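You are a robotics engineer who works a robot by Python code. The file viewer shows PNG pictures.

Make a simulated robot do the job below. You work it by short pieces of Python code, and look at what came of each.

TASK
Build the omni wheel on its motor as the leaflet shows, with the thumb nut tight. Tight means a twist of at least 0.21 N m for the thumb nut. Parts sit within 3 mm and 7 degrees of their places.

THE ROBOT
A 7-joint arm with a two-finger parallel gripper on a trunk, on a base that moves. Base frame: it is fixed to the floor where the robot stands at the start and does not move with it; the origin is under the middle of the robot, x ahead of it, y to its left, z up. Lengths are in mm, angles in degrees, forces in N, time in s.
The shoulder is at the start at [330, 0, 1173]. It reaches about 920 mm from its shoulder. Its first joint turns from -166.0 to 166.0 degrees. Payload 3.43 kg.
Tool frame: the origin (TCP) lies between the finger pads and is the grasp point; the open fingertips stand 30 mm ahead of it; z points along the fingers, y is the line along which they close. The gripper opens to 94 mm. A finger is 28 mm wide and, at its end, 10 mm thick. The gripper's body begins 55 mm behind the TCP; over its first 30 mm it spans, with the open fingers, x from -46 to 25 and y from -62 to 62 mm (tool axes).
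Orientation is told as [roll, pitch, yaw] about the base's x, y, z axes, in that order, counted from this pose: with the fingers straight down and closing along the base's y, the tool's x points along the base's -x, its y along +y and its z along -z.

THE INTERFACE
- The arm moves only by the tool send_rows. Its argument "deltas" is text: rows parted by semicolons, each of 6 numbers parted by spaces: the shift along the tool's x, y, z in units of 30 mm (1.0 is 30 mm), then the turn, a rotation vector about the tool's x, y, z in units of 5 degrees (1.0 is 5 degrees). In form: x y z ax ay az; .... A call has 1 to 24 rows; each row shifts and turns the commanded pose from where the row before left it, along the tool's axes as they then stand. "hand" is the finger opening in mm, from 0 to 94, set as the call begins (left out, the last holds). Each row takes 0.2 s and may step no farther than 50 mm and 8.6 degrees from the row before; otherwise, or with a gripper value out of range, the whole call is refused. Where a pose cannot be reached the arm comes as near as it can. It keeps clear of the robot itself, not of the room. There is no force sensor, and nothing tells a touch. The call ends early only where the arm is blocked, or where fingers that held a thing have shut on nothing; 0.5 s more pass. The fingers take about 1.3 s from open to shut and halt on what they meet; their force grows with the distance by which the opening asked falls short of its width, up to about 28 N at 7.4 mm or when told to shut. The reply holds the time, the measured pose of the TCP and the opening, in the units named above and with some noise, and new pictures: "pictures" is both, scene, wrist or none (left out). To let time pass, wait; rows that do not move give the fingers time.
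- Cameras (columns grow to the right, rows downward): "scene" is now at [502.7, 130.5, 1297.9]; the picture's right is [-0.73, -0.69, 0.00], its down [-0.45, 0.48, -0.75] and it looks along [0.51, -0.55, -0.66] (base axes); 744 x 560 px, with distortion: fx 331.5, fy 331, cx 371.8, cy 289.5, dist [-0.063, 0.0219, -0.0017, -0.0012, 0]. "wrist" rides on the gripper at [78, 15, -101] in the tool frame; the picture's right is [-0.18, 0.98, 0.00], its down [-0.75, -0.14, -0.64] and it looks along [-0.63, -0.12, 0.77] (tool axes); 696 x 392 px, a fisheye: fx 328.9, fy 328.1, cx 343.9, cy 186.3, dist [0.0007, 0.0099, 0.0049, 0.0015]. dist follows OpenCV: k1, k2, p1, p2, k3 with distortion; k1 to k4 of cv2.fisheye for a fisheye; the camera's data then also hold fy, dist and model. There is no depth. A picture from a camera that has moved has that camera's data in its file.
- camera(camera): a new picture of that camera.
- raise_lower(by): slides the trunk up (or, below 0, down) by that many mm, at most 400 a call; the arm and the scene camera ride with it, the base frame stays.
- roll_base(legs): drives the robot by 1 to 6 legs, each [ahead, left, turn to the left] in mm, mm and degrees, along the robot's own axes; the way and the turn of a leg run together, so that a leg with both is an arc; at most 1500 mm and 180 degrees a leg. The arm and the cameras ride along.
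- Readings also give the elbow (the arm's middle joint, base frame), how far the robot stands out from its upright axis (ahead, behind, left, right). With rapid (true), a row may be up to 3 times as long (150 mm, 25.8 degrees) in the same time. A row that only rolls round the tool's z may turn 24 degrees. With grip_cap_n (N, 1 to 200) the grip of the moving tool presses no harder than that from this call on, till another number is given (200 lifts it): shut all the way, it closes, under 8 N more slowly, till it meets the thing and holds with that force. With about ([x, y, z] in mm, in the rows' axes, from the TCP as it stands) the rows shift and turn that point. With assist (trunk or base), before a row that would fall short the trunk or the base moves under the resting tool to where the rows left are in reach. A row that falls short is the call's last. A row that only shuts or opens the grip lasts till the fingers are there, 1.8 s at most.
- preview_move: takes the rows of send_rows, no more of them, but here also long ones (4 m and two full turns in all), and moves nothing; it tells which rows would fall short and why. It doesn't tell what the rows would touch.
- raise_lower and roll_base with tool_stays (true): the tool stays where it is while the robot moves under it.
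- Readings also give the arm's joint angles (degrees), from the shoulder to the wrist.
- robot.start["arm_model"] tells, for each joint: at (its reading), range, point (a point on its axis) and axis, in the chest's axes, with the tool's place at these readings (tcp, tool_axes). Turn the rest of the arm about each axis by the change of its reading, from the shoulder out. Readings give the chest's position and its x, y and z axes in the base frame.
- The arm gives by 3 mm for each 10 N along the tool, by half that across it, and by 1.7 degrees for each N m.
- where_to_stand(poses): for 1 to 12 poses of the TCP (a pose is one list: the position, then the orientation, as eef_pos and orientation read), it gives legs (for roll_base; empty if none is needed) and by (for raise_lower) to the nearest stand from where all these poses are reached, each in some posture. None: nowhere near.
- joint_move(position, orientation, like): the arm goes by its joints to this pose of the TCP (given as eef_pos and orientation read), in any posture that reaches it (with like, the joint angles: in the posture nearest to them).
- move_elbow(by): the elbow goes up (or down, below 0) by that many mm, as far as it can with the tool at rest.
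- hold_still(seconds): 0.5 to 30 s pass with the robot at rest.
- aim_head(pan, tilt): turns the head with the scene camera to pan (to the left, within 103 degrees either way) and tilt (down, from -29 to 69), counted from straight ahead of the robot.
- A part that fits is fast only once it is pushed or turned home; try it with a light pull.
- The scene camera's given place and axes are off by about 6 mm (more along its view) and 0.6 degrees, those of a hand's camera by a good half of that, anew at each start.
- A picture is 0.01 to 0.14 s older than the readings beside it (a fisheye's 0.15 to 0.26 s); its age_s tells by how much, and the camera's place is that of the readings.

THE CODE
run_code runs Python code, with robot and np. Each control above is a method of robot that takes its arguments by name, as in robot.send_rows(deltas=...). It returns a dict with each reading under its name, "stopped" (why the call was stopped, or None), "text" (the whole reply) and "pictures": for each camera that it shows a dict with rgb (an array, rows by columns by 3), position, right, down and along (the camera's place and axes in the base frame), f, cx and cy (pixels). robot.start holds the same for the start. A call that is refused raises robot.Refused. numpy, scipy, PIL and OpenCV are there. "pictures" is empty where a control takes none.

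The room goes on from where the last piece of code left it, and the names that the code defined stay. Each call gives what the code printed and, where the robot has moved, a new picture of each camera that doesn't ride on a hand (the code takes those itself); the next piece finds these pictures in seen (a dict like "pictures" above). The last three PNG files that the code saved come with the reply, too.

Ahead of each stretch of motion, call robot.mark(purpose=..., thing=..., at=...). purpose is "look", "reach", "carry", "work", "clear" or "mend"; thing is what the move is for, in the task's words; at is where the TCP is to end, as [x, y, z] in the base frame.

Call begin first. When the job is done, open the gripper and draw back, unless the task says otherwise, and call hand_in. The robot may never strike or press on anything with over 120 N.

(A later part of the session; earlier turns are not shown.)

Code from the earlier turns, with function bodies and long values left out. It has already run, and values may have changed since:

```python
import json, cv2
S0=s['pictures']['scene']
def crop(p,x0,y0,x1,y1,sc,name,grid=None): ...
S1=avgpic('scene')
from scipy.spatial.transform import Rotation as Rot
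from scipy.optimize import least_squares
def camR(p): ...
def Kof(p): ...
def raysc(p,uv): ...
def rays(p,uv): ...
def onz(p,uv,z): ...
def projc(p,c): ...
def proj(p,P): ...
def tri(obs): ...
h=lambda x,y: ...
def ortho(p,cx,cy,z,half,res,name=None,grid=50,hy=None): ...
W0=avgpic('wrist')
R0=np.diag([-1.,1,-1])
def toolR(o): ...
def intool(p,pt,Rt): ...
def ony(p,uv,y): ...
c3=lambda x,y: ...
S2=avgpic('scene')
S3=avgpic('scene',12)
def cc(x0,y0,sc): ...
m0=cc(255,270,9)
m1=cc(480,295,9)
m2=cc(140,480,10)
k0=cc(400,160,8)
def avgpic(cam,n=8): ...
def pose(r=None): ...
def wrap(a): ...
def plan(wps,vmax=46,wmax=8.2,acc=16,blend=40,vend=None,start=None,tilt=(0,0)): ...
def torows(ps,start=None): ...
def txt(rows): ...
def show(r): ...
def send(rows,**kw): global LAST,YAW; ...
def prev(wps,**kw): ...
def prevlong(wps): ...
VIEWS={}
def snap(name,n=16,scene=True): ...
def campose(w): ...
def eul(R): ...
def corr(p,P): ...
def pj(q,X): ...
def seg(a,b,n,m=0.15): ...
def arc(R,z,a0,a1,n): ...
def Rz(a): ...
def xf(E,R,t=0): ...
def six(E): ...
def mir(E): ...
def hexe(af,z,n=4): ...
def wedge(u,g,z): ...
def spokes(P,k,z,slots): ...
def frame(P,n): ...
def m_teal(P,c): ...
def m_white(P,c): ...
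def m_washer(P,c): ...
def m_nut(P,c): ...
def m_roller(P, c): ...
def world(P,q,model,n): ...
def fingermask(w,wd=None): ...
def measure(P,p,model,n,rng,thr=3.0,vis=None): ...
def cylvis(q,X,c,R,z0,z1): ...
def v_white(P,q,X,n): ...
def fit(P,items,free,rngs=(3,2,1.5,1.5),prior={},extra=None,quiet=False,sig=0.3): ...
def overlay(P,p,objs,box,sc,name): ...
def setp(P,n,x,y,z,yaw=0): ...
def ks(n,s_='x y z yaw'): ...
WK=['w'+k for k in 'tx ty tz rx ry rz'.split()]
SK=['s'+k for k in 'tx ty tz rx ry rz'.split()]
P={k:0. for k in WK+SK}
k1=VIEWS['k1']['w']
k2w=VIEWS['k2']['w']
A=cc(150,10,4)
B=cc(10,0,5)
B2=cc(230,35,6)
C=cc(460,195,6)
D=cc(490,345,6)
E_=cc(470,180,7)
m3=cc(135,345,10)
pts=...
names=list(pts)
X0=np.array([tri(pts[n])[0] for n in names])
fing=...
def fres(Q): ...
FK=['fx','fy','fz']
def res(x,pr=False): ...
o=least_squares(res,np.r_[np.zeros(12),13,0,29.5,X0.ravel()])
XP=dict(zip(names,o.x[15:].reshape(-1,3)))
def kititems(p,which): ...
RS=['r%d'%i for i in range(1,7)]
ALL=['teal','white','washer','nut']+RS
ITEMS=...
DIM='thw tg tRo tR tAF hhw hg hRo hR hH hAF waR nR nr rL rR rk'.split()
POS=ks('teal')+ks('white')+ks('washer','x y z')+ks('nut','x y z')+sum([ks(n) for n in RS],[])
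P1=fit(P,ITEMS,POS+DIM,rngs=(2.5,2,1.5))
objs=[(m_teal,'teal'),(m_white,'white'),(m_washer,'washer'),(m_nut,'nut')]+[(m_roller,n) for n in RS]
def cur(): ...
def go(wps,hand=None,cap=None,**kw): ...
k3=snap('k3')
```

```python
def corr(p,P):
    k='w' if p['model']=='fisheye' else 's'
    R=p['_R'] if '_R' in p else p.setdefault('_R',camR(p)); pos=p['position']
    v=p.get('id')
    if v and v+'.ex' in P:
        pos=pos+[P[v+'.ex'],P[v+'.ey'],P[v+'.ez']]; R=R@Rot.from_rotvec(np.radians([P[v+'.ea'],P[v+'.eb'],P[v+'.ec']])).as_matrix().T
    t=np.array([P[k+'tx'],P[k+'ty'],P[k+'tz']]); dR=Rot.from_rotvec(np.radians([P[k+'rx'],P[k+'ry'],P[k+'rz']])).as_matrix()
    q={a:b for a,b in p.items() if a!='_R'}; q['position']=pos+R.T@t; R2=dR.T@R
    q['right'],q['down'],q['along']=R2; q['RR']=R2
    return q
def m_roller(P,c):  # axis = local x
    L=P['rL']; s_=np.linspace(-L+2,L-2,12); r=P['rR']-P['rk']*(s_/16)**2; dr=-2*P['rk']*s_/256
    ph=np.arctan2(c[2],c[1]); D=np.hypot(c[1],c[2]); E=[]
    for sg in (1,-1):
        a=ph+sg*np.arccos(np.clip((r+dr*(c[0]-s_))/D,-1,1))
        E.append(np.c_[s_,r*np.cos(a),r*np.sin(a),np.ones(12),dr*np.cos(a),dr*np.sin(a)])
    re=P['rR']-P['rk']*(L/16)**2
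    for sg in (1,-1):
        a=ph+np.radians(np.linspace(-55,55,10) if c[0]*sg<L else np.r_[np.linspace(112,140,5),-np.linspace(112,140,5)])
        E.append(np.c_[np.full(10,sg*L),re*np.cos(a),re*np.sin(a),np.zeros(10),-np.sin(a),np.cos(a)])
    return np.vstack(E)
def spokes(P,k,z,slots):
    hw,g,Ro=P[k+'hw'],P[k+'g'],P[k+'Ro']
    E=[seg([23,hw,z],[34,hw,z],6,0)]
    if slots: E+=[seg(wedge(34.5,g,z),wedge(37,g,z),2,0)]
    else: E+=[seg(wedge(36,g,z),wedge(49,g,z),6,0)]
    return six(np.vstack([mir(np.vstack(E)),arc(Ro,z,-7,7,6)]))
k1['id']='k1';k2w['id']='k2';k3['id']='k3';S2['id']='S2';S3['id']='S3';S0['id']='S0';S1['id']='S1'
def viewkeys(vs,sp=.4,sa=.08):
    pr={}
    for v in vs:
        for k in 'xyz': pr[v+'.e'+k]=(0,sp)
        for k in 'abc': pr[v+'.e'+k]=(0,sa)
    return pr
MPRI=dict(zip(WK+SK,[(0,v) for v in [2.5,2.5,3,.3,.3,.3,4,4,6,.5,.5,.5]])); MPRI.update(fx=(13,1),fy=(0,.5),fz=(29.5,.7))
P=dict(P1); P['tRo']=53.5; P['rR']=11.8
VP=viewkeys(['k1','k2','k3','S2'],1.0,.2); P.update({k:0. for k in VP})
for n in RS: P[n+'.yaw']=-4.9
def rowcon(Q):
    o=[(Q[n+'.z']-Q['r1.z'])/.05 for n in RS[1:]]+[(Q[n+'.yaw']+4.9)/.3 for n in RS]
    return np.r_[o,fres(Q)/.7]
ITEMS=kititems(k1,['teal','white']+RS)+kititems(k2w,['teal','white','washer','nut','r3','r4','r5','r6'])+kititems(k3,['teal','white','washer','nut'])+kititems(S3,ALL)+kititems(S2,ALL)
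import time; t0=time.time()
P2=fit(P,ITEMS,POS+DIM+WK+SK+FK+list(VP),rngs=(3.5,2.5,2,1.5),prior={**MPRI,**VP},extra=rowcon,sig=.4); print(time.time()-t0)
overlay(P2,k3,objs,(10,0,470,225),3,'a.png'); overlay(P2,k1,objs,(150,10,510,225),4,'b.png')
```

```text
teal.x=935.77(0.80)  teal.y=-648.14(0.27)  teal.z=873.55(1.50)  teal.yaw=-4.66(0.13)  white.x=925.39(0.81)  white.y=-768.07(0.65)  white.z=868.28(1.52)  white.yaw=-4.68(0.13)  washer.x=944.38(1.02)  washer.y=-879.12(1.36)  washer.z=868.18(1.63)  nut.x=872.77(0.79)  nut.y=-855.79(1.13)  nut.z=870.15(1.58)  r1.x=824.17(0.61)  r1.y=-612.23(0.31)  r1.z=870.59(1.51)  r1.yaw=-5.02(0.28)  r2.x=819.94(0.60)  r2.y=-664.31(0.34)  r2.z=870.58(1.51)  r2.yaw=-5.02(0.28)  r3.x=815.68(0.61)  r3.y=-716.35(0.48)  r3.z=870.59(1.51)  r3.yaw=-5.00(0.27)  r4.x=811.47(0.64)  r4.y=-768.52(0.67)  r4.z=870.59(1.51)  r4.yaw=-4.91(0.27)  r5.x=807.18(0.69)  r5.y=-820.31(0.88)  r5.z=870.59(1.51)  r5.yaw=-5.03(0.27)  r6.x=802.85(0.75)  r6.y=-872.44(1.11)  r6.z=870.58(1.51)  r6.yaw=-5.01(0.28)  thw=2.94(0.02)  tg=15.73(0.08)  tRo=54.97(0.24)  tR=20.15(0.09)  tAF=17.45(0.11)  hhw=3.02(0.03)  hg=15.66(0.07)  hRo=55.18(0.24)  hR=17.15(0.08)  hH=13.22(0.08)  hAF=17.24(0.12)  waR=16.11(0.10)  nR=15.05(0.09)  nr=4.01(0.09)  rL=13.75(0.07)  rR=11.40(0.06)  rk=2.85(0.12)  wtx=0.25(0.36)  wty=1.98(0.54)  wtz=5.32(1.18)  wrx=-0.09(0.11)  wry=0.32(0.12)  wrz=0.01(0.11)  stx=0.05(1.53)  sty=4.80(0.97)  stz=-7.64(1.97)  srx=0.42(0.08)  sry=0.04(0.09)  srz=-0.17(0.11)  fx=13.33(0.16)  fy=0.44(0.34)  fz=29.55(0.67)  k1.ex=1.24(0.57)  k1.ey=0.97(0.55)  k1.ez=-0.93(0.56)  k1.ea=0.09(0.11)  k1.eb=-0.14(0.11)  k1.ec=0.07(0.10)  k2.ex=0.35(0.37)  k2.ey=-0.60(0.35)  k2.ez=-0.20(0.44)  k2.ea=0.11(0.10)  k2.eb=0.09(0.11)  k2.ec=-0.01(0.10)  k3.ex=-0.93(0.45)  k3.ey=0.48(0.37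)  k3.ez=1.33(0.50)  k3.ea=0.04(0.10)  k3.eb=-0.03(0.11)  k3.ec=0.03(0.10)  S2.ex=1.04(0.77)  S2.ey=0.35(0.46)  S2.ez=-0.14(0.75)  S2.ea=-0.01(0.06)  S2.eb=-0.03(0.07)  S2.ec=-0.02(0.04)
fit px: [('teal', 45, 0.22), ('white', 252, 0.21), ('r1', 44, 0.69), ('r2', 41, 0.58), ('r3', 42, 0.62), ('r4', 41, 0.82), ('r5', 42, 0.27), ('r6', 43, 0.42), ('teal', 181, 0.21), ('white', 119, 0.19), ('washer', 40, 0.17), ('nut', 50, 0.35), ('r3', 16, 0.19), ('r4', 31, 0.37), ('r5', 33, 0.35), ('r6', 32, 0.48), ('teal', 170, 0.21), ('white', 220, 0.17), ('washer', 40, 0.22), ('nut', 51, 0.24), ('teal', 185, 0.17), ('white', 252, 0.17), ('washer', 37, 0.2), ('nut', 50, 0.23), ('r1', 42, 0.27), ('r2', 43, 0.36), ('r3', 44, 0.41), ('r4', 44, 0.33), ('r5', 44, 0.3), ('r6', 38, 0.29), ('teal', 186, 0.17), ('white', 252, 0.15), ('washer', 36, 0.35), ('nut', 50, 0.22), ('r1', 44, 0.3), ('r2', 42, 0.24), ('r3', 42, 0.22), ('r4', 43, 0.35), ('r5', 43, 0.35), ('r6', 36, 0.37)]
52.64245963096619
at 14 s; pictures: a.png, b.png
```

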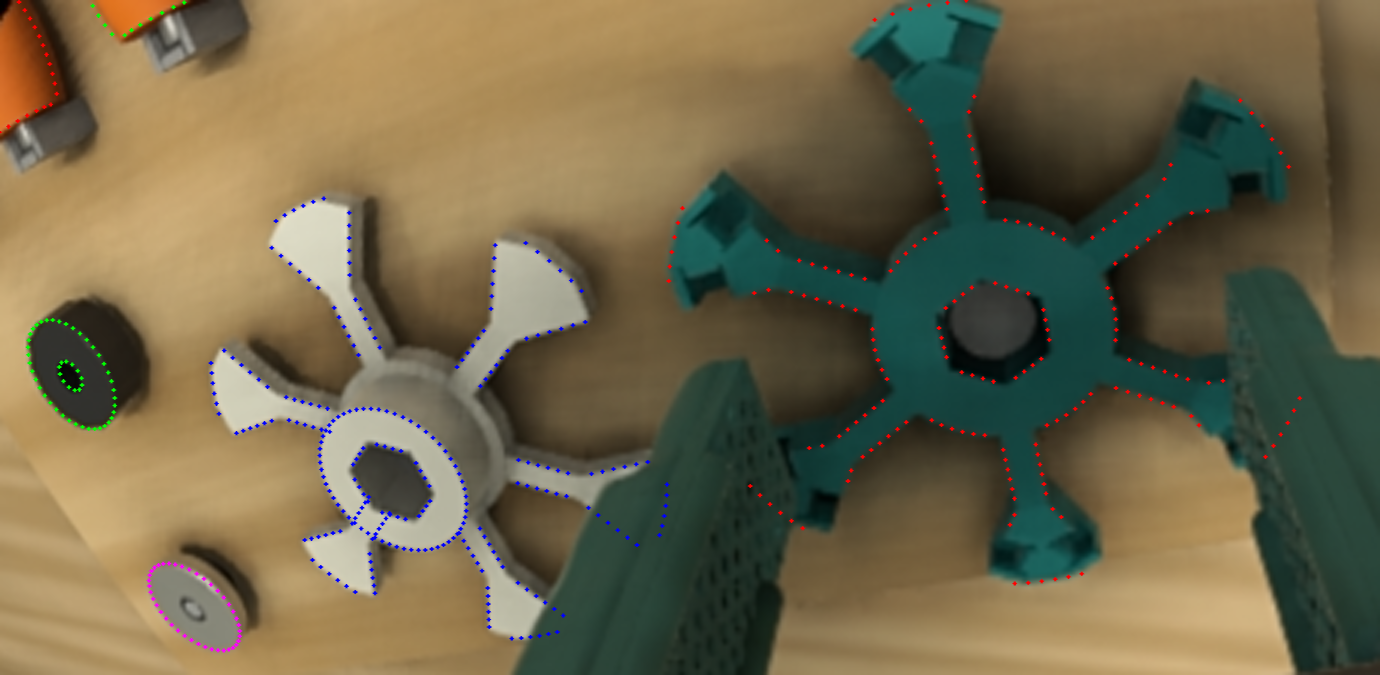

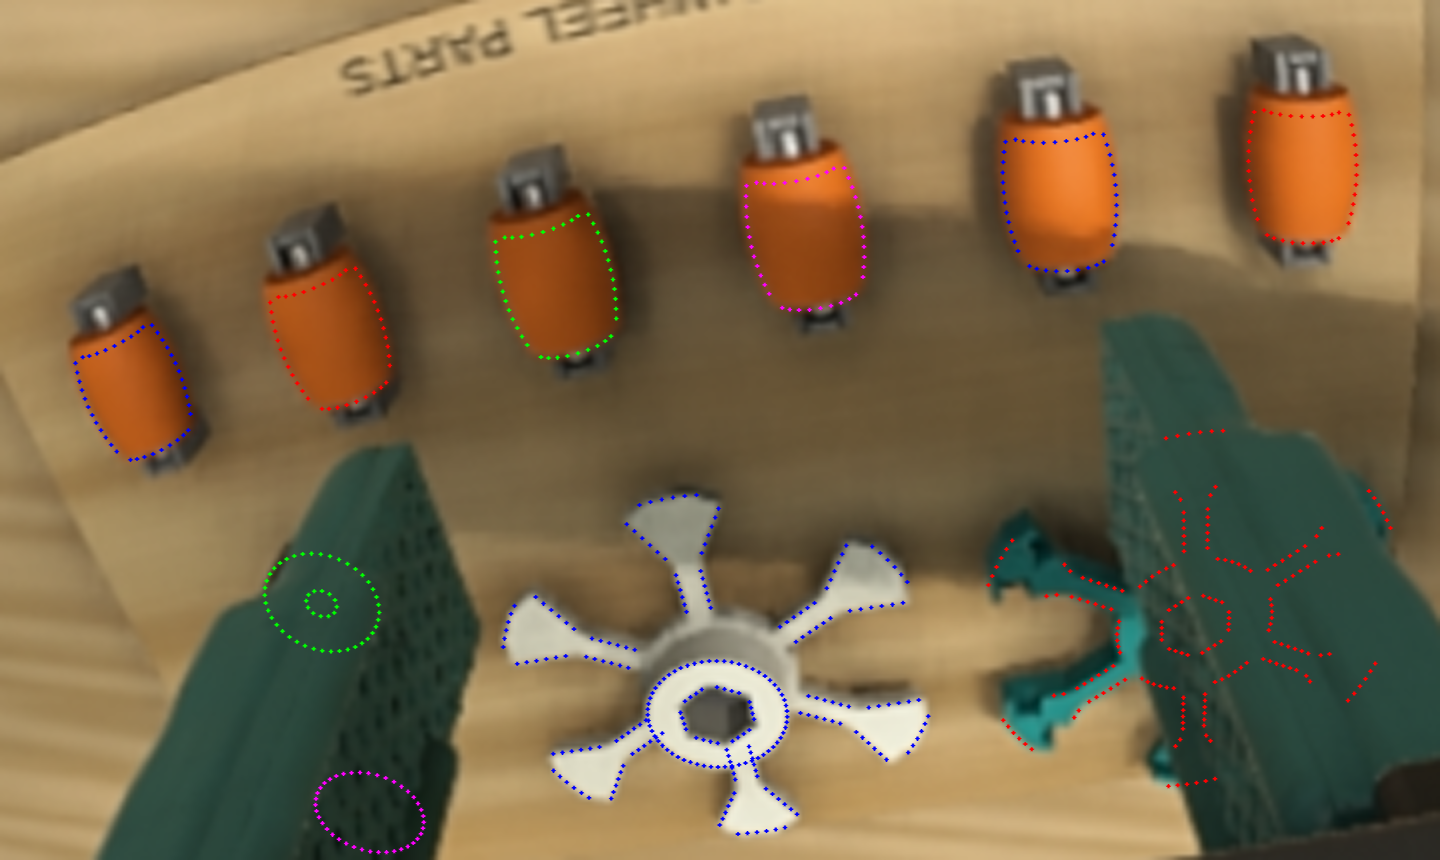

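```python
ref=cv2.cvtColor(k3['rgb'],cv2.COLOR_RGB2GRAY).astype(np.float32)[40:220,10:190]
for i in range(8):
    rr=robot.camera(camera='wrist'); p=rr['pictures']['wrist']; g=cv2.cvtColor(p['rgb'],cv2.COLOR_RGB2GRAY).astype(np.float32)[40:220,10:190]
    Wm=np.eye(2,3,dtype=np.float32); cv2.findTransformECC(ref,g,Wm,cv2.MOTION_TRANSLATION)
    print(p['age_s'],p['position'],Wm[:,2])
def m_roller(P,c):  # axis = local x
    L=P['rL']; s_=np.linspace(-L+2,L-2,12); r=P['rR']-P['rk']*(s_/16)**2; dr=-2*P['rk']*s_/256
    ph=np.arctan2(c[2],c[1]); D=np.hypot(c[1],c[2]); E=[]
    for sg in (1,-1):
        a=ph+sg*np.arccos(np.clip((r+dr*(c[0]-s_))/D,-1,1))
        E.append(np.c_[s_,r*np.cos(a),r*np.sin(a),np.ones(12),dr*np.cos(a),dr*np.sin(a)])
    re=P['rR']-P['rk']*(L/16)**2; a=ph+np.radians(np.linspace(-55,55,9))
    for sg in (1,-1): E.append(np.c_[np.full(9,sg*L),re*np.cos(a),re*np.sin(a),np.zeros(9),-np.sin(a),np.cos(a)])
    return np.vstack(E)
objs=[(m_teal,'teal'),(m_white,'white'),(m_washer,'washer'),(m_nut,'nut')]+[(m_roller,n) for n in RS]
P=dict(P2); P['rL']=15; P.update({k:0. for k in VP})
for n in RS: P[n+'.x']-=1
WIT=kititems(k1,['teal','white']+RS)+kititems(k2w,['teal','white','washer','nut','r3','r4','r5','r6'])+kititems(k3,['teal','white','washer','nut'])
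def rowcon2(Q):
    o=[(Q[n+'.z']-Q['r1.z'])/.05 for n in RS[1:]]+[(Q[n+'.yaw']+4.8)/.3 for n in RS]
    return np.r_[o,fres(Q)[:16]/.7]
VP2=viewkeys(['k1','k2','k3'],.15,.03)
P3=fit(P,WIT,POS+DIM+WK+FK+list(VP2),rngs=(3.5,2.5,1.5),prior={**MPRI,**VP2},extra=rowcon2,sig=.4)
overlay(P3,k1,objs,(150,10,510,225),4,'b.png')
```

```text
0.183 [ 861.2 -626.5 1021.6] [0. 0.]
0.183 [ 861.2 -626.5 1021.6] [-0. -0.]
0.183 [ 861.2 -626.5 1021.6] [0. 0.]
0.183 [ 861.2 -626.5 1021.6] [-0. -0.]
0.183 [ 861.2 -626.5 1021.6] [-0.  0.]
0.183 [ 861.2 -626.5 1021.6] [-0. -0.]
0.183 [ 861.2 -626.5 1021.6] [0. 0.]
0.183 [ 861.2 -626.5 1021.6] [-0. -0.]
teal.x=938.37(0.75)  teal.y=-648.71(0.25)  teal.z=869.59(1.42)  teal.yaw=-4.80(0.10)  white.x=927.40(0.75)  white.y=-771.18(0.33)  white.z=864.41(1.39)  white.yaw=-4.81(0.09)  washer.x=947.09(0.88)  washer.y=-886.20(0.93)  washer.z=863.50(1.51)  nut.x=873.52(0.78)  nut.y=-861.73(0.73)  nut.z=865.66(1.46)  r1.x=823.07(0.72)  r1.y=-611.74(0.31)  r1.z=866.24(1.39)  r1.yaw=-4.74(0.26)  r2.x=818.56(0.72)  r2.y=-664.79(0.29)  r2.z=866.24(1.39)  r2.yaw=-4.88(0.26)  r3.x=813.98(0.71)  r3.y=-717.89(0.30)  r3.z=866.24(1.39)  r3.yaw=-4.84(0.24)  r4.x=809.61(0.73)  r4.y=-771.02(0.34)  r4.z=866.24(1.39)  r4.yaw=-4.87(0.25)  r5.x=805.16(0.75)  r5.y=-824.06(0.40)  r5.z=866.24(1.39)  r5.yaw=-4.71(0.25)  r6.x=800.63(0.77)  r6.y=-877.19(0.47)  r6.z=866.23(1.39)  r6.yaw=-4.84(0.27)  thw=3.00(0.02)  tg=16.06(0.06)  tRo=56.27(0.15)  tR=20.62(0.06)  tAF=17.84(0.09)  hhw=3.10(0.03)  hg=15.99(0.04)  hRo=56.43(0.11)  hR=17.54(0.04)  hH=13.50(0.06)  hAF=17.59(0.11)  waR=16.58(0.09)  nR=15.45(0.07)  nr=4.09(0.10)  rL=15.45(0.04)  rR=12.04(0.04)  rk=2.28(0.10)  wtx=0.49(0.20)  wty=2.04(0.51)  wtz=5.06(1.45)  wrx=-0.15(0.05)  wry=0.25(0.06)  wrz=0.12(0.08)  fx=13.33(0.18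)  fy=0.48(0.41)  fz=29.31(0.68)  k1.ex=-0.07(0.14)  k1.ey=0.08(0.14)  k1.ez=0.12(0.14)  k1.ea=0.01(0.03)  k1.eb=-0.02(0.03)  k1.ec=-0.00(0.02)  k2.ex=0.09(0.11)  k2.ey=-0.40(0.11)  k2.ez=-0.41(0.12)  k2.ea=-0.00(0.02)  k2.eb=0.03(0.02)  k2.ec=-0.03(0.02)  k3.ex=0.05(0.13)  k3.ey=0.40(0.12)  k3.ez=0.32(0.13)  k3.ea=0.00(0.03)  k3.eb=-0.01(0.03)  k3.ec=0.03(0.02)
fit px: [('teal', 43, 0.2), ('white', 250, 0.19), ('r1', 42, 0.14), ('r2', 41, 0.17), ('r3', 39, 0.18), ('r4', 41, 0.19), ('r5', 41, 0.18), ('r6', 38, 0.19), ('teal', 183, 0.21), ('white', 118, 0.19), ('washer', 40, 0.19), ('nut', 50, 0.24), ('r3', 14, 0.3), ('r4', 27, 0.26), ('r5', 38, 0.21), ('r6', 40, 0.24), ('teal', 169, 0.2), ('white', 219, 0.18), ('washer', 40, 0.34), ('nut', 51, 0.29)]
at 14 s; pictures: b.png
```

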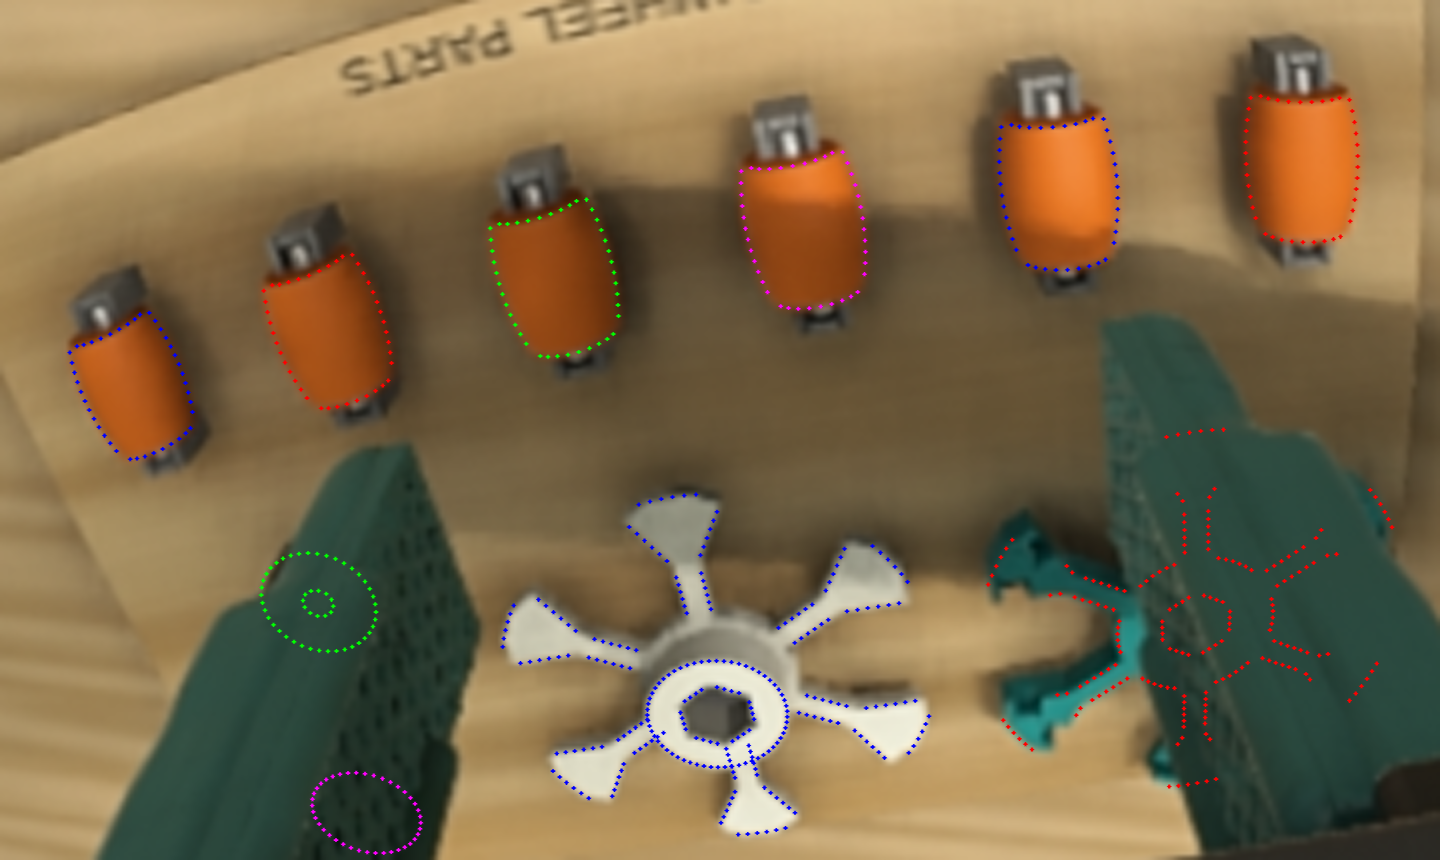

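```python
_corr=corr
def corr(p,P):
    q=_corr(p,P); k='w' if p['model']=='fisheye' else 's'
    e=1+P.get(k+'f',0)/100; q['f']=p['f']*e; q['fy']=p['fy']*e; q['cx']=p['cx']+P.get(k+'cx',0); q['cy']=p['cy']+P.get(k+'cy',0)
    return q
P=dict(P3); P.update(wf=0.,wcx=0.,wcy=0.,sf=0.)
P4=fit(P,WIT,POS+DIM+WK+FK+list(VP2)+['wf','wcx','wcy'],rngs=(1.5,1.5),prior={**MPRI,**VP2},extra=rowcon2,sig=.4)
# scene-only scale from the two stands
S0['mask']=np.zeros((560,744),np.uint8)
cv2.fillPoly(S0['mask'],[np.array([k0(*u) for u in [(700,310),(840,310),(840,480),(740,770),(610,770),(660,420)]]).round().astype(np.int32),np.array([k0(*u) for u in [(990,120),(1270,120),(1270,700),(870,700),(875,520)]]).round().astype(np.int32)],1)
SIT=kititems(S3,ALL)+kititems(S2,ALL)+kititems(S0,['teal','white','washer','nut','r1','r4','r5'])
P=dict(P1); P['rL']=15.2
P5=fit(P,SIT,POS+DIM+SK,rngs=(2.5,2,1.5),prior=MPRI,extra=lambda Q:rowcon2(Q)[:11],sig=.4)
```

```text
teal.x=938.44(0.76)  teal.y=-648.72(0.26)  teal.z=869.44(1.43)  teal.yaw=-4.81(0.10)  white.x=927.49(0.75)  white.y=-771.16(0.36)  white.z=864.28(1.39)  white.yaw=-4.77(0.11)  washer.x=947.38(0.93)  washer.y=-886.32(0.96)  washer.z=863.14(1.53)  nut.x=873.76(0.83)  nut.y=-861.80(0.77)  nut.z=865.42(1.49)  r1.x=823.16(0.74)  r1.y=-611.81(0.38)  r1.z=866.18(1.39)  r1.yaw=-4.73(0.26)  r2.x=818.68(0.73)  r2.y=-664.84(0.32)  r2.z=866.18(1.39)  r2.yaw=-4.90(0.26)  r3.x=814.07(0.73)  r3.y=-717.90(0.32)  r3.z=866.18(1.39)  r3.yaw=-4.80(0.24)  r4.x=809.71(0.75)  r4.y=-770.97(0.35)  r4.z=866.18(1.39)  r4.yaw=-4.87(0.25)  r5.x=805.31(0.79)  r5.y=-824.08(0.41)  r5.z=866.18(1.39)  r5.yaw=-4.76(0.25)  r6.x=800.89(0.84)  r6.y=-877.08(0.49)  r6.z=866.17(1.39)  r6.yaw=-4.79(0.27)  thw=2.99(0.02)  tg=16.07(0.06)  tRo=56.27(0.17)  tR=20.63(0.07)  tAF=17.85(0.09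)  hhw=3.11(0.03)  hg=15.98(0.04)  hRo=56.40(0.12)  hR=17.54(0.05)  hH=13.51(0.06)  hAF=17.57(0.11)  waR=16.57(0.09)  nR=15.45(0.07)  nr=4.11(0.10)  rL=15.45(0.04)  rR=12.04(0.05)  rk=2.31(0.10)  wtx=0.45(0.24)  wty=2.06(0.51)  wtz=4.86(1.47)  wrx=-0.02(0.15)  wry=0.20(0.21)  wrz=0.13(0.09)  fx=13.33(0.18)  fy=0.47(0.41)  fz=29.32(0.68)  k1.ex=-0.05(0.14)  k1.ey=0.08(0.14)  k1.ez=0.13(0.14)  k1.ea=0.00(0.03)  k1.eb=-0.02(0.03)  k1.ec=0.01(0.03)  k2.ex=0.08(0.11)  k2.ey=-0.39(0.11)  k2.ez=-0.40(0.12)  k2.ea=-0.00(0.02)  k2.eb=0.03(0.03)  k2.ec=-0.03(0.02)  k3.ex=0.06(0.13)  k3.ey=0.38(0.12)  k3.ez=0.30(0.13)  k3.ea=0.01(0.03)  k3.eb=-0.01(0.03)  k3.ec=0.02(0.03)  wf=0.17(0.22)  wcx=-0.33(1.39)  wcy=-0.67(0.86)
fit px: [('teal', 43, 0.21), ('white', 250, 0.2), ('r1', 42, 0.19), ('r2', 41, 0.17), ('r3', 39, 0.19), ('r4', 40, 0.2), ('r5', 41, 0.18), ('r6', 39, 0.2), ('teal', 183, 0.21), ('white', 118, 0.2), ('washer', 40, 0.17), ('nut', 50, 0.31), ('r3', 14, 0.21), ('r4', 26, 0.2), ('r5', 40, 0.19), ('r6', 39, 0.2), ('teal', 171, 0.2), ('white', 219, 0.17), ('washer', 40, 0.24), ('nut', 51, 0.35)]
teal.x=935.25(0.57)  teal.y=-649.24(2.49)  teal.z=876.72(1.95)  teal.yaw=-4.80(0.11)  white.x=924.37(0.55)  white.y=-767.95(2.91)  white.z=871.85(2.14)  white.yaw=-4.88(0.08)  washer.x=943.51(0.61)  washer.y=-879.67(3.47)  washer.z=870.41(2.45)  nut.x=871.47(0.67)  nut.y=-853.73(3.37)  nut.z=874.57(2.32)  r1.x=823.05(0.83)  r1.y=-612.70(2.52)  r1.z=874.50(2.00)  r1.yaw=-4.86(0.28)  r2.x=818.73(0.84)  r2.y=-664.30(2.67)  r2.z=874.50(2.00)  r2.yaw=-4.92(0.28)  r3.x=814.36(0.84)  r3.y=-715.94(2.82)  r3.z=874.50(2.00)  r3.yaw=-4.92(0.28)  r4.x=809.94(0.84)  r4.y=-767.62(2.98)  r4.z=874.50(2.00)  r4.yaw=-4.85(0.28)  r5.x=805.59(0.84)  r5.y=-819.35(3.13)  r5.z=874.50(2.01)  r5.yaw=-4.89(0.28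)  r6.x=801.14(0.85)  r6.y=-871.10(3.28)  r6.z=874.50(2.00)  r6.yaw=-4.94(0.29)  thw=2.98(0.06)  tg=15.59(0.13)  tRo=54.47(0.20)  tR=19.96(0.11)  tAF=17.16(0.25)  hhw=2.90(0.08)  hg=15.51(0.08)  hRo=54.52(0.20)  hR=16.91(0.09)  hH=13.18(0.12)  hAF=16.99(0.23)  waR=16.13(0.13)  nR=14.96(0.11)  nr=3.92(0.17)  rL=15.09(0.07)  rR=10.83(0.07)  rk=2.42(0.17)  stx=1.67(2.09)  sty=1.86(0.82)  stz=-5.03(0.79)  srx=0.40(0.06)  sry=0.19(0.06)  srz=-0.01(0.03)
fit px: [('teal', 185, 0.13), ('white', 252, 0.15), ('washer', 36, 0.27), ('nut', 50, 0.19), ('r1', 40, 0.19), ('r2', 40, 0.21), ('r3', 41, 0.17), ('r4', 42, 0.25), ('r5', 41, 0.2), ('r6', 41, 0.21), ('teal', 185, 0.14), ('white', 252, 0.15), ('washer', 38, 0.31), ('nut', 50, 0.31), ('r1', 41, 0.33), ('r2', 40, 0.21), ('r3', 41, 0.22), ('r4', 41, 0.22), ('r5', 42, 0.33), ('r6', 36, 0.2), ('teal', 166, 0.34), ('white', 205, 0.21), ('washer', 39, 0.54), ('nut', 40, 0.25), ('r1', 33, 0.37), ('r4', 25, 0.19), ('r5', 19, 0.94)]
at 14 s; pictures: none, as the robot has not moved
```

```python
LAST=robot.hold_still(seconds=0.5); show(LAST)
k4=snap('k4'); k4['mask']=fingermask(k4); k4['id']='k4'
p_,R_=campose(k4); print(p_,eul(R_),k4['age_s'])
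g=cv2.cvtColor(k4['rgb'],cv2.COLOR_RGB2GRAY).astype(np.float32)[40:220,10:190]
Wm=np.eye(2,3,dtype=np.float32); cv2.findTransformECC(ref,g,Wm,cv2.MOTION_AFFINE); print(Wm)
for v in (k3,k4): _=fit(P3,kititems(v,['teal','white']),ks('teal')+ks('white'),rngs=(5,3,2,1.5))
for v in (k1,k2w,k3,k4): print(v['sd'],v['age_s'])
```

```text
t 14.5 pos [937.9, -648.4, 921.1] ori [-0.2, 0.1, -5.1] w 69.7 q [-35.5, 77.6, 100.3, 110.3, 105.2, 84.6, 98.5] elbow [819.0, -328.6, 1165.6] chest [475.9, -447.6, 1252.0]  
[ 937.16 -648.54  920.72] [-0.22  0.1  -5.16] 0.195
[[ 1.    0.01 -2.64]
 [ 0.    1.01 -0.52]]
teal.x=938.34(0.06)  teal.y=-648.73(0.03)  teal.z=869.64(0.11)  teal.yaw=-4.76(0.04)  white.x=927.38(0.05)  white.y=-771.08(0.12)  white.z=864.49(0.13)  white.yaw=-4.81(0.04)
fit px: [('teal', 167, 0.19), ('white', 219, 0.17)]
teal.x=936.98(0.06)  teal.y=-649.39(0.03)  teal.z=870.97(0.11)  teal.yaw=-4.75(0.04)  white.x=925.93(0.05)  white.y=-771.83(0.12)  white.z=865.82(0.12)  white.yaw=-4.80(0.04)
fit px: [('teal', 164, 0.19), ('white', 219, 0.17)]
(array([0., 0., 0.]), array([0., 0., 0.]), np.float32(4.6402917)) 0.189
(array([0., 0., 0.]), array([0., 0., 0.]), np.float32(4.9957056)) 0.195
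(array([0., 0., 0.]), array([0., 0., 0.]), np.float32(3.6997144)) 0.183
(array([0., 0., 0.]), array([0., 0., 0.]), np.float32(3.929492)) 0.195
at 15 s; pictures: scene
```

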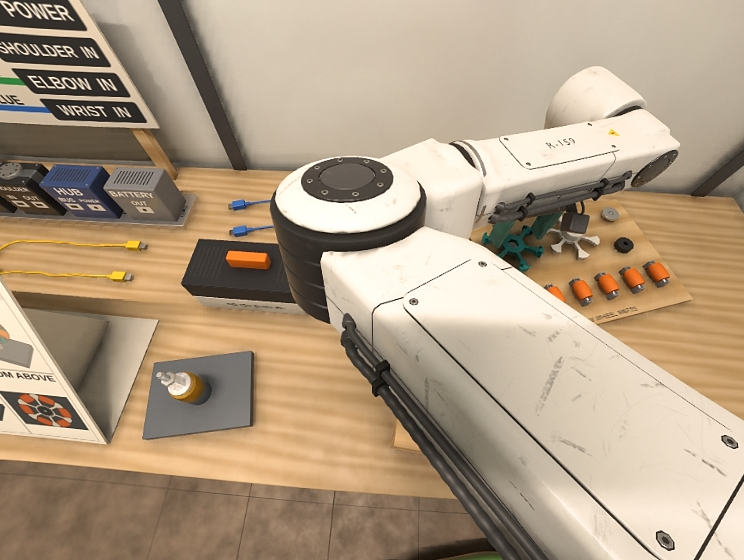

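```python
def go(wps,hand=None,cap=None,settle=2,**kw):
    a={}
    if hand is not None: a['hand']=hand
    if cap is not None: a['grip_cap_n']=cap
    st=cur(); r=send(torows(plan(wps,start=st,**kw),start=st)+[np.zeros(6)]*settle,**a)
    p_,R_=cur(); print('   cam-derived',p_,eul(R_),'err',p_-np.array(wps[-1][:3]),round(wrap(eul(R_)[2]-wps[-1][3]),2))
    return r
P=dict(P3)
for k in DIM: P[k]=P3[k]/1.03
for k in SK: P[k]=P5[k]
for n in ALL:
    for k in 'xyz': P[n+'.'+k]=P5[n+'.'+k]
P=fit(P,kititems(k4,['teal','white']),ks('teal')+ks('white'),rngs=(7,5,3,2,1.5))
go([[P['teal.x'],P['teal.y'],908,-4.8]],acc=8)
k5=snap('k5'); k5['mask']=fingermask(k5); k5['id']='k5'
Q=fit(P,kititems(k5,['teal','white']),ks('teal')+ks('white'),rngs=(5,3,2,1.5))
overlay(Q,k5,objs,(0,0,696,392),2,'a.png')
```

```text
teal.x=934.88(0.06)  teal.y=-648.74(0.03)  teal.z=875.35(0.11)  teal.yaw=-4.78(0.04)  white.x=924.15(0.05)  white.y=-767.56(0.12)  white.z=870.36(0.12)  white.yaw=-4.82(0.04)
fit px: [('teal', 165, 0.19), ('white', 221, 0.17)]
t 15.6 pos [934.1, -649.4, 910.2] ori [0.1, 0.0, -4.7] w 69.7 q [-35.2, 76.8, 101.7, 110.0, 106.6, 84.1, 97.5] elbow [819.4, -329.5, 1159.4] chest [475.9, -447.7, 1252.0]  
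   cam-derived [ 935.7  -648.43  909.16] [ 0.14 -0.07 -4.63] err [0.82 0.31 1.16] 0.17
teal.x=936.18(0.05)  teal.y=-647.96(0.02)  teal.z=875.94(0.09)  teal.yaw=-4.77(0.04)  white.x=925.45(0.05)  white.y=-766.67(0.11)  white.z=871.27(0.11)  white.yaw=-4.82(0.04)
fit px: [('teal', 170, 0.2), ('white', 215, 0.18)]
at 16 s; pictures: scene, a.png
```

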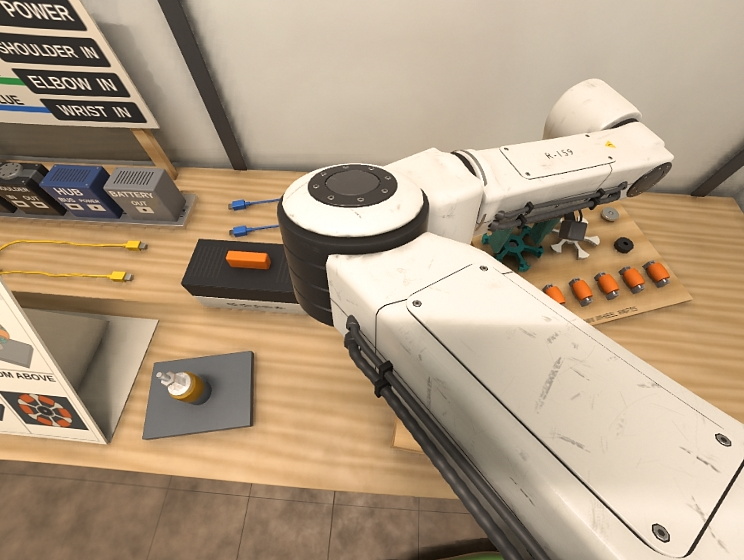

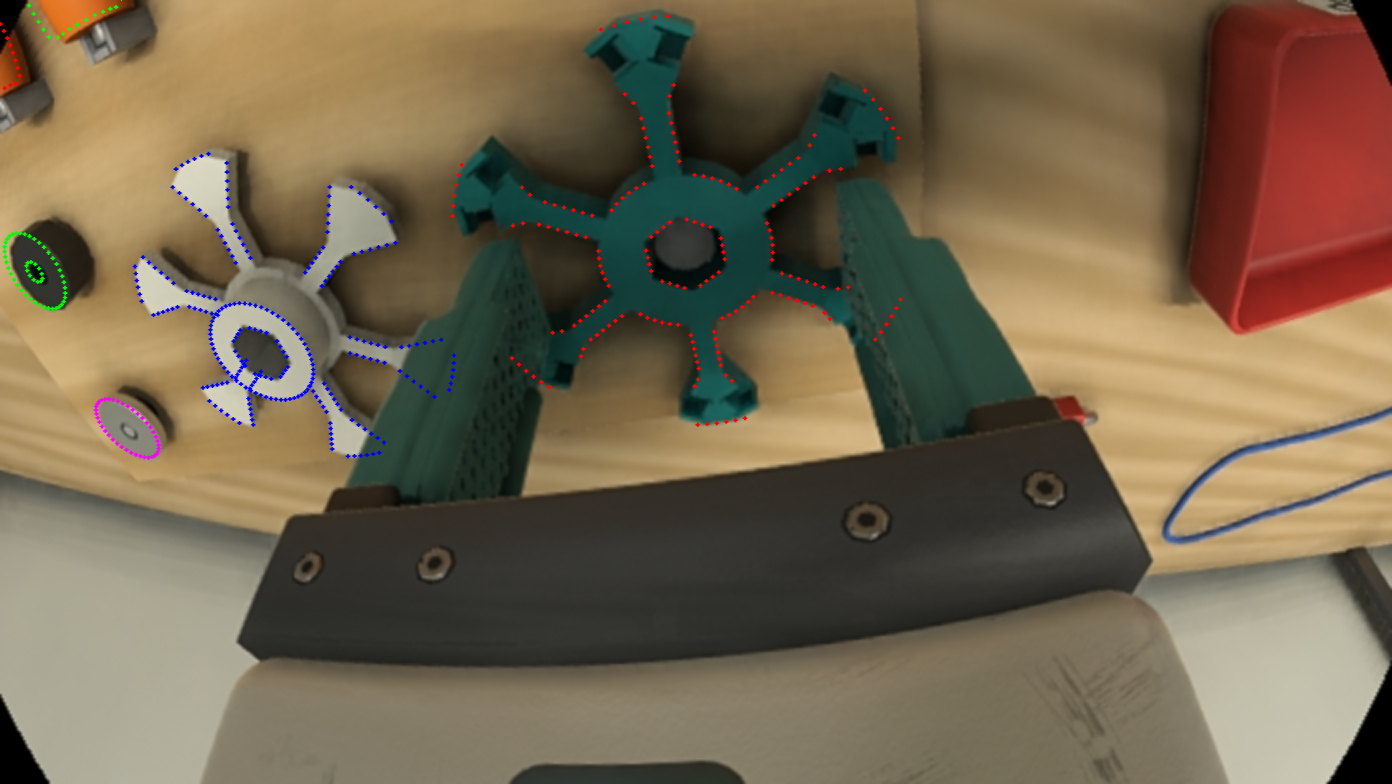

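```python
def rel(d,dyaw=0,n=1,settle=1,tilt=(0,0),**kw):
    """base-frame shift d and turn about vertical, in n equal rows"""
    p0,Rs=cur(); ps=[(p0+np.array(d,float)*(i+1)/n,Rot.from_rotvec(np.radians([tilt[0],tilt[1],dyaw])*(i+1)/n).as_matrix()@Rs) for i in range(n)]
    r=send(torows(ps,start=(p0,Rs))+[np.zeros(6)]*settle,**kw); p_,R_=cur(); print('   cam-derived',p_,eul(R_)); return r
def grip(w,cap=None):
    a={'hand':w}
    if cap: a['grip_cap_n']=cap
    return send([np.zeros(6)],**a)
VP3=viewkeys(['k1','k2','k3','k4','k5'],1.0,1.0); Q=dict(P); Q.update({k:0. for k in VP3})
for n in RS+['washer','nut']:
    c=np.array([862,-626,1017.]); X=np.array([P3[n+'.'+k] for k in 'xyz']); T3=np.array([P3['teal.'+k] for k in 'xyz']); T=np.array([P['teal.'+k] for k in 'xyz'])
    for k,v in zip('xyz',T+(X-T3)/1.03): Q[n+'.'+k]=v
for v,w_ in (('k1',k1),('k2',k2w),('k3',k3)):
    c=corr(w_,P3)['position']; c0=corr(w_,Q)['position']
    for k,e in zip('xyz',T+(c-T3)/1.03-c0): Q[v+'.e'+k]=e
WIT2=WIT+kititems(k4,['teal','white','washer','nut'])+kititems(k5,['teal','white','washer','nut'])
P6=fit(Q,WIT2,POS+[d for d in DIM if d!='hRo']+list(VP3),rngs=(5,3,1.5,1.5),prior=VP3,extra=lambda Q:rowcon2(Q)[:11],sig=.4)
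```

```text
teal.x=935.14(0.50)  teal.y=-648.17(0.59)  teal.z=875.39(0.54)  teal.yaw=-4.81(0.20)  white.x=924.44(0.64)  white.y=-767.14(0.57)  white.z=870.16(0.50)  white.yaw=-4.84(0.20)  washer.x=943.25(1.02)  washer.y=-878.14(1.04)  washer.z=869.56(0.74)  nut.x=872.05(0.87)  nut.y=-854.26(0.78)  nut.z=871.81(0.66)  r1.x=823.09(0.50)  r1.y=-611.85(0.56)  r1.z=871.20(0.58)  r1.yaw=-4.73(0.27)  r2.x=818.70(0.49)  r2.y=-663.72(0.50)  r2.z=871.20(0.58)  r2.yaw=-4.86(0.26)  r3.x=814.32(0.54)  r3.y=-715.58(0.47)  r3.z=871.19(0.58)  r3.yaw=-4.83(0.25)  r4.x=810.03(0.64)  r4.y=-767.32(0.49)  r4.z=871.20(0.58)  r4.yaw=-4.85(0.25)  r5.x=805.70(0.76)  r5.y=-818.98(0.53)  r5.z=871.19(0.58)  r5.yaw=-4.75(0.26)  r6.x=801.34(0.90)  r6.y=-870.52(0.59)  r6.z=871.18(0.58)  r6.yaw=-4.85(0.27)  thw=2.91(0.02)  tg=15.63(0.04)  tRo=54.66(0.12)  tR=20.02(0.05)  tAF=17.35(0.06)  hhw=3.01(0.02)  hg=15.55(0.02)  hR=17.01(0.02)  hH=13.16(0.04)  hAF=17.13(0.06)  waR=16.06(0.07)  nR=14.98(0.05)  nr=4.01(0.07)  rL=15.09(0.04)  rR=11.77(0.05)  rk=2.38(0.11)  k1.ex=1.78(0.58)  k1.ey=0.82(0.64)  k1.ez=-1.44(0.63)  k1.ea=0.23(0.10)  k1.eb=-0.15(0.10)  k1.ec=0.09(0.19)  k2.ex=0.28(0.50)  k2.ey=-0.65(0.49)  k2.ez=-0.29(0.49)  k2.ea=0.11(0.07)  k2.eb=0.04(0.08)  k2.ec=-0.04(0.19)  k3.ex=-1.03(0.48)  k3.ey=0.13(0.48)  k3.ez=1.91(0.48)  k3.ea=0.09(0.05)  k3.eb=0.01(0.06)  k3.ec=0.01(0.20)  k4.ex=0.10(0.48)  k4.ey=0.39(0.48)  k4.ez=0.12(0.48)  k4.ea=0.07(0.05)  k4.eb=-0.04(0.06)  k4.ec=0.00(0.20)  k5.ex=-1.12(0.48)  k5.ey=-0.70(0.48)  k5.ez=-0.29(0.47)  k5.ea=0.21(0.05)  k5.eb=0.00(0.06)  k5.ec=0.00(0.20)
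fit px: [('teal', 45, 0.2), ('white', 252, 0.2), ('r1', 42, 0.16), ('r2', 41, 0.19), ('r3', 40, 0.21), ('r4', 41, 0.21), ('r5', 41, 0.2), ('r6', 38, 0.2), ('teal', 181, 0.19), ('white', 119, 0.18), ('washer', 40, 0.19), ('nut', 50, 0.34), ('r3', 13, 0.19), ('r4', 25, 0.24), ('r5', 40, 0.21), ('r6', 38, 0.24), ('teal', 170, 0.19), ('white', 222, 0.18), ('washer', 40, 0.22), ('nut', 51, 0.25), ('teal', 166, 0.19), ('white', 221, 0.17), ('washer', 40, 0.19), ('nut', 51, 0.36), ('teal', 169, 0.19), ('white', 215, 0.17), ('washer', 40, 0.35), ('nut', 49, 0.24)]
at 16 s; pictures: none, as the robot has not moved
```

```python
P=dict(P6)
rel([0.5,0.5,-14.5],-0.1,n=3,settle=0)
grip(0,cap=16)
k6=snap('k6'); k6['mask']=fingermask(k6); k6['id']='k6'
Q=fit(P,kititems(k6,['teal','white']),ks('teal','x y z yaw a b')+ks('white'),rngs=(5,3,2,1.5))
def inhand(Q,w,n):
    t,R=campose(w); Ro,to=frame(Q,n); Rl=R@R0  # hand frame: x ahead, y left, z up at yaw 0
    return Rl.T@(to-t),Rot.from_matrix(Rl.T@Ro).as_euler('xyz',degrees=True)
print(inhand(Q,k6,'teal'))
overlay(Q,k6,objs[:2],(0,0,696,392),2,'a.png')
```

```text
t 16.6 pos [936.1, -646.4, 895.1] ori [0.2, 0.0, -4.7] w 69.7 q [-35.4, 74.9, 102.5, 108.8, 108.5, 83.8, 98.4] elbow [815.0, -331.1, 1147.8] chest [475.2, -447.6, 1253.1]  
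   cam-derived [ 934.75 -646.88  894.65] [ 0.31 -0.02 -4.6 ]
t 21.8 pos [935.1, -646.7, 894.4] ori [0.0, 0.3, -4.7] w 58.2 q [-35.3, 74.9, 102.3, 108.6, 108.1, 83.8, 98.6] elbow [817.3, -329.7, 1146.6] chest [475.2, -447.6, 1253.1]  
teal.x=936.22(0.05)  teal.y=-648.09(0.02)  teal.z=876.61(0.08)  teal.yaw=-4.76(0.05)  teal.a=-0.06(0.15)  teal.b=0.79(0.11)  white.x=925.20(0.05)  white.y=-767.56(0.11)  white.z=871.13(0.10)  white.yaw=-5.07(0.03)
fit px: [('teal', 132, 0.21), ('white', 217, 0.18)]
(array([  0.59,   0.07, -18.71]), array([-0.19,  0.44, -0.03]))
at 23 s; pictures: scene, a.png
```

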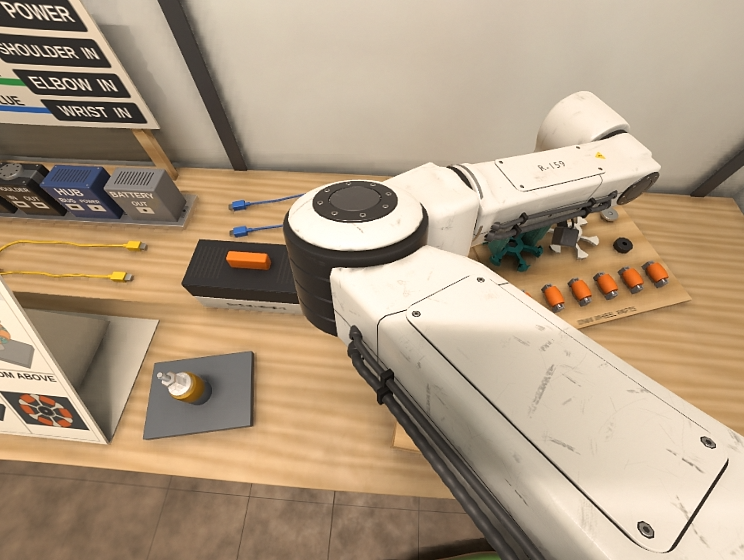

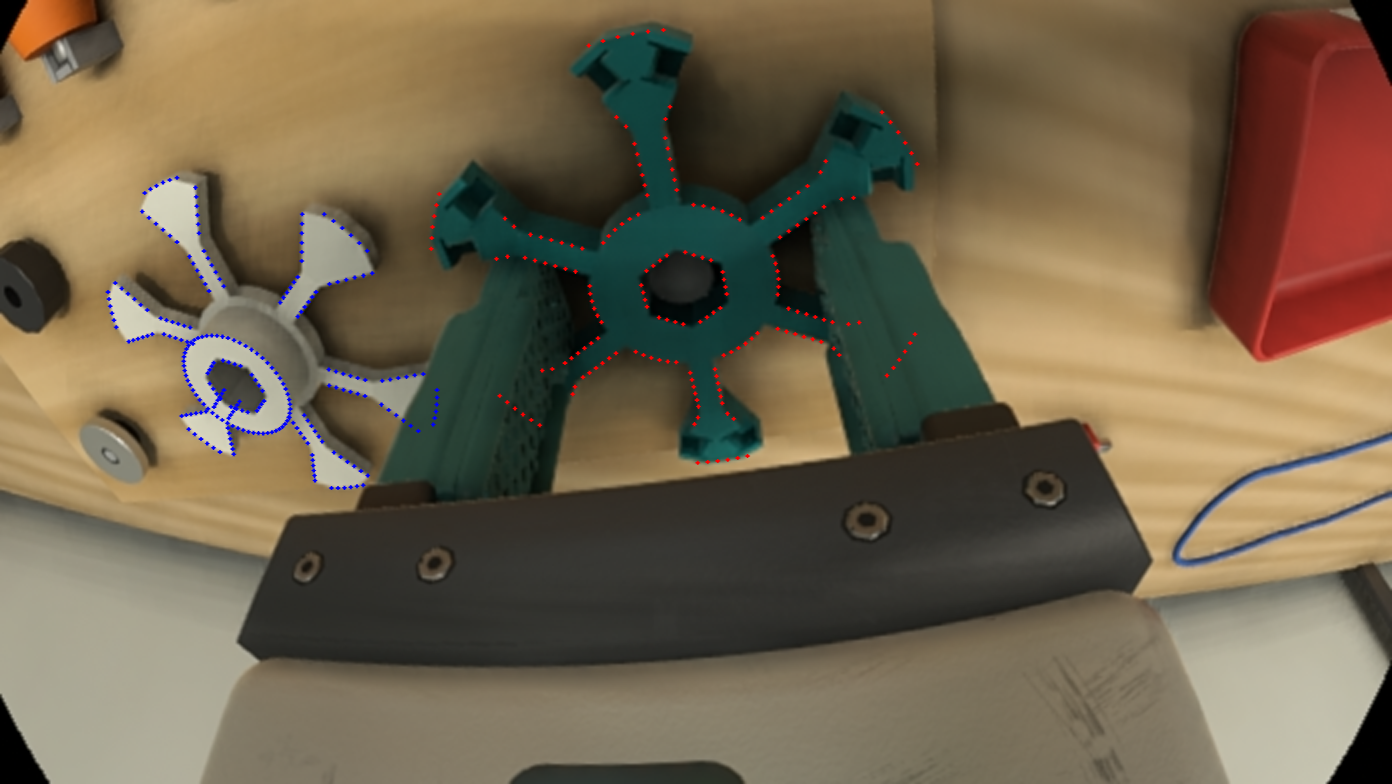

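```python
def cur(): return pose()
HT=inhand(Q,k6,'teal')
robot.mark(purpose='carry',thing='lower hub half (teal)',at=[847,-87,950])
go([[935.3,-647.5,960,-4.8],[912,-500,1025,-6],[858,-135,1020,-9]],blend=35,acc=12,vend=14)
g1=snap('g1'); g1['mask']=fingermask(g1); g1['id']='g1'
crop(g1,0,0,696,392,2,'a.png',50)
```

```text
t 27.6 pos [857.3, -138.1, 1020.6] ori [0.0, -0.4, -8.8] w 57.8 q [-99.6, 82.4, 89.0, 116.5, 96.5, 93.9, 162.1] elbow [515.9, -81.6, 1207.4] chest [475.2, -447.5, 1252.9]  
   cam-derived [ 857.3 -138.1 1020.6] [ 0.  -0.4 -8.8] err [-0.7 -3.1  0.6] 0.2
at 29 s; pictures: scene, a.png
```

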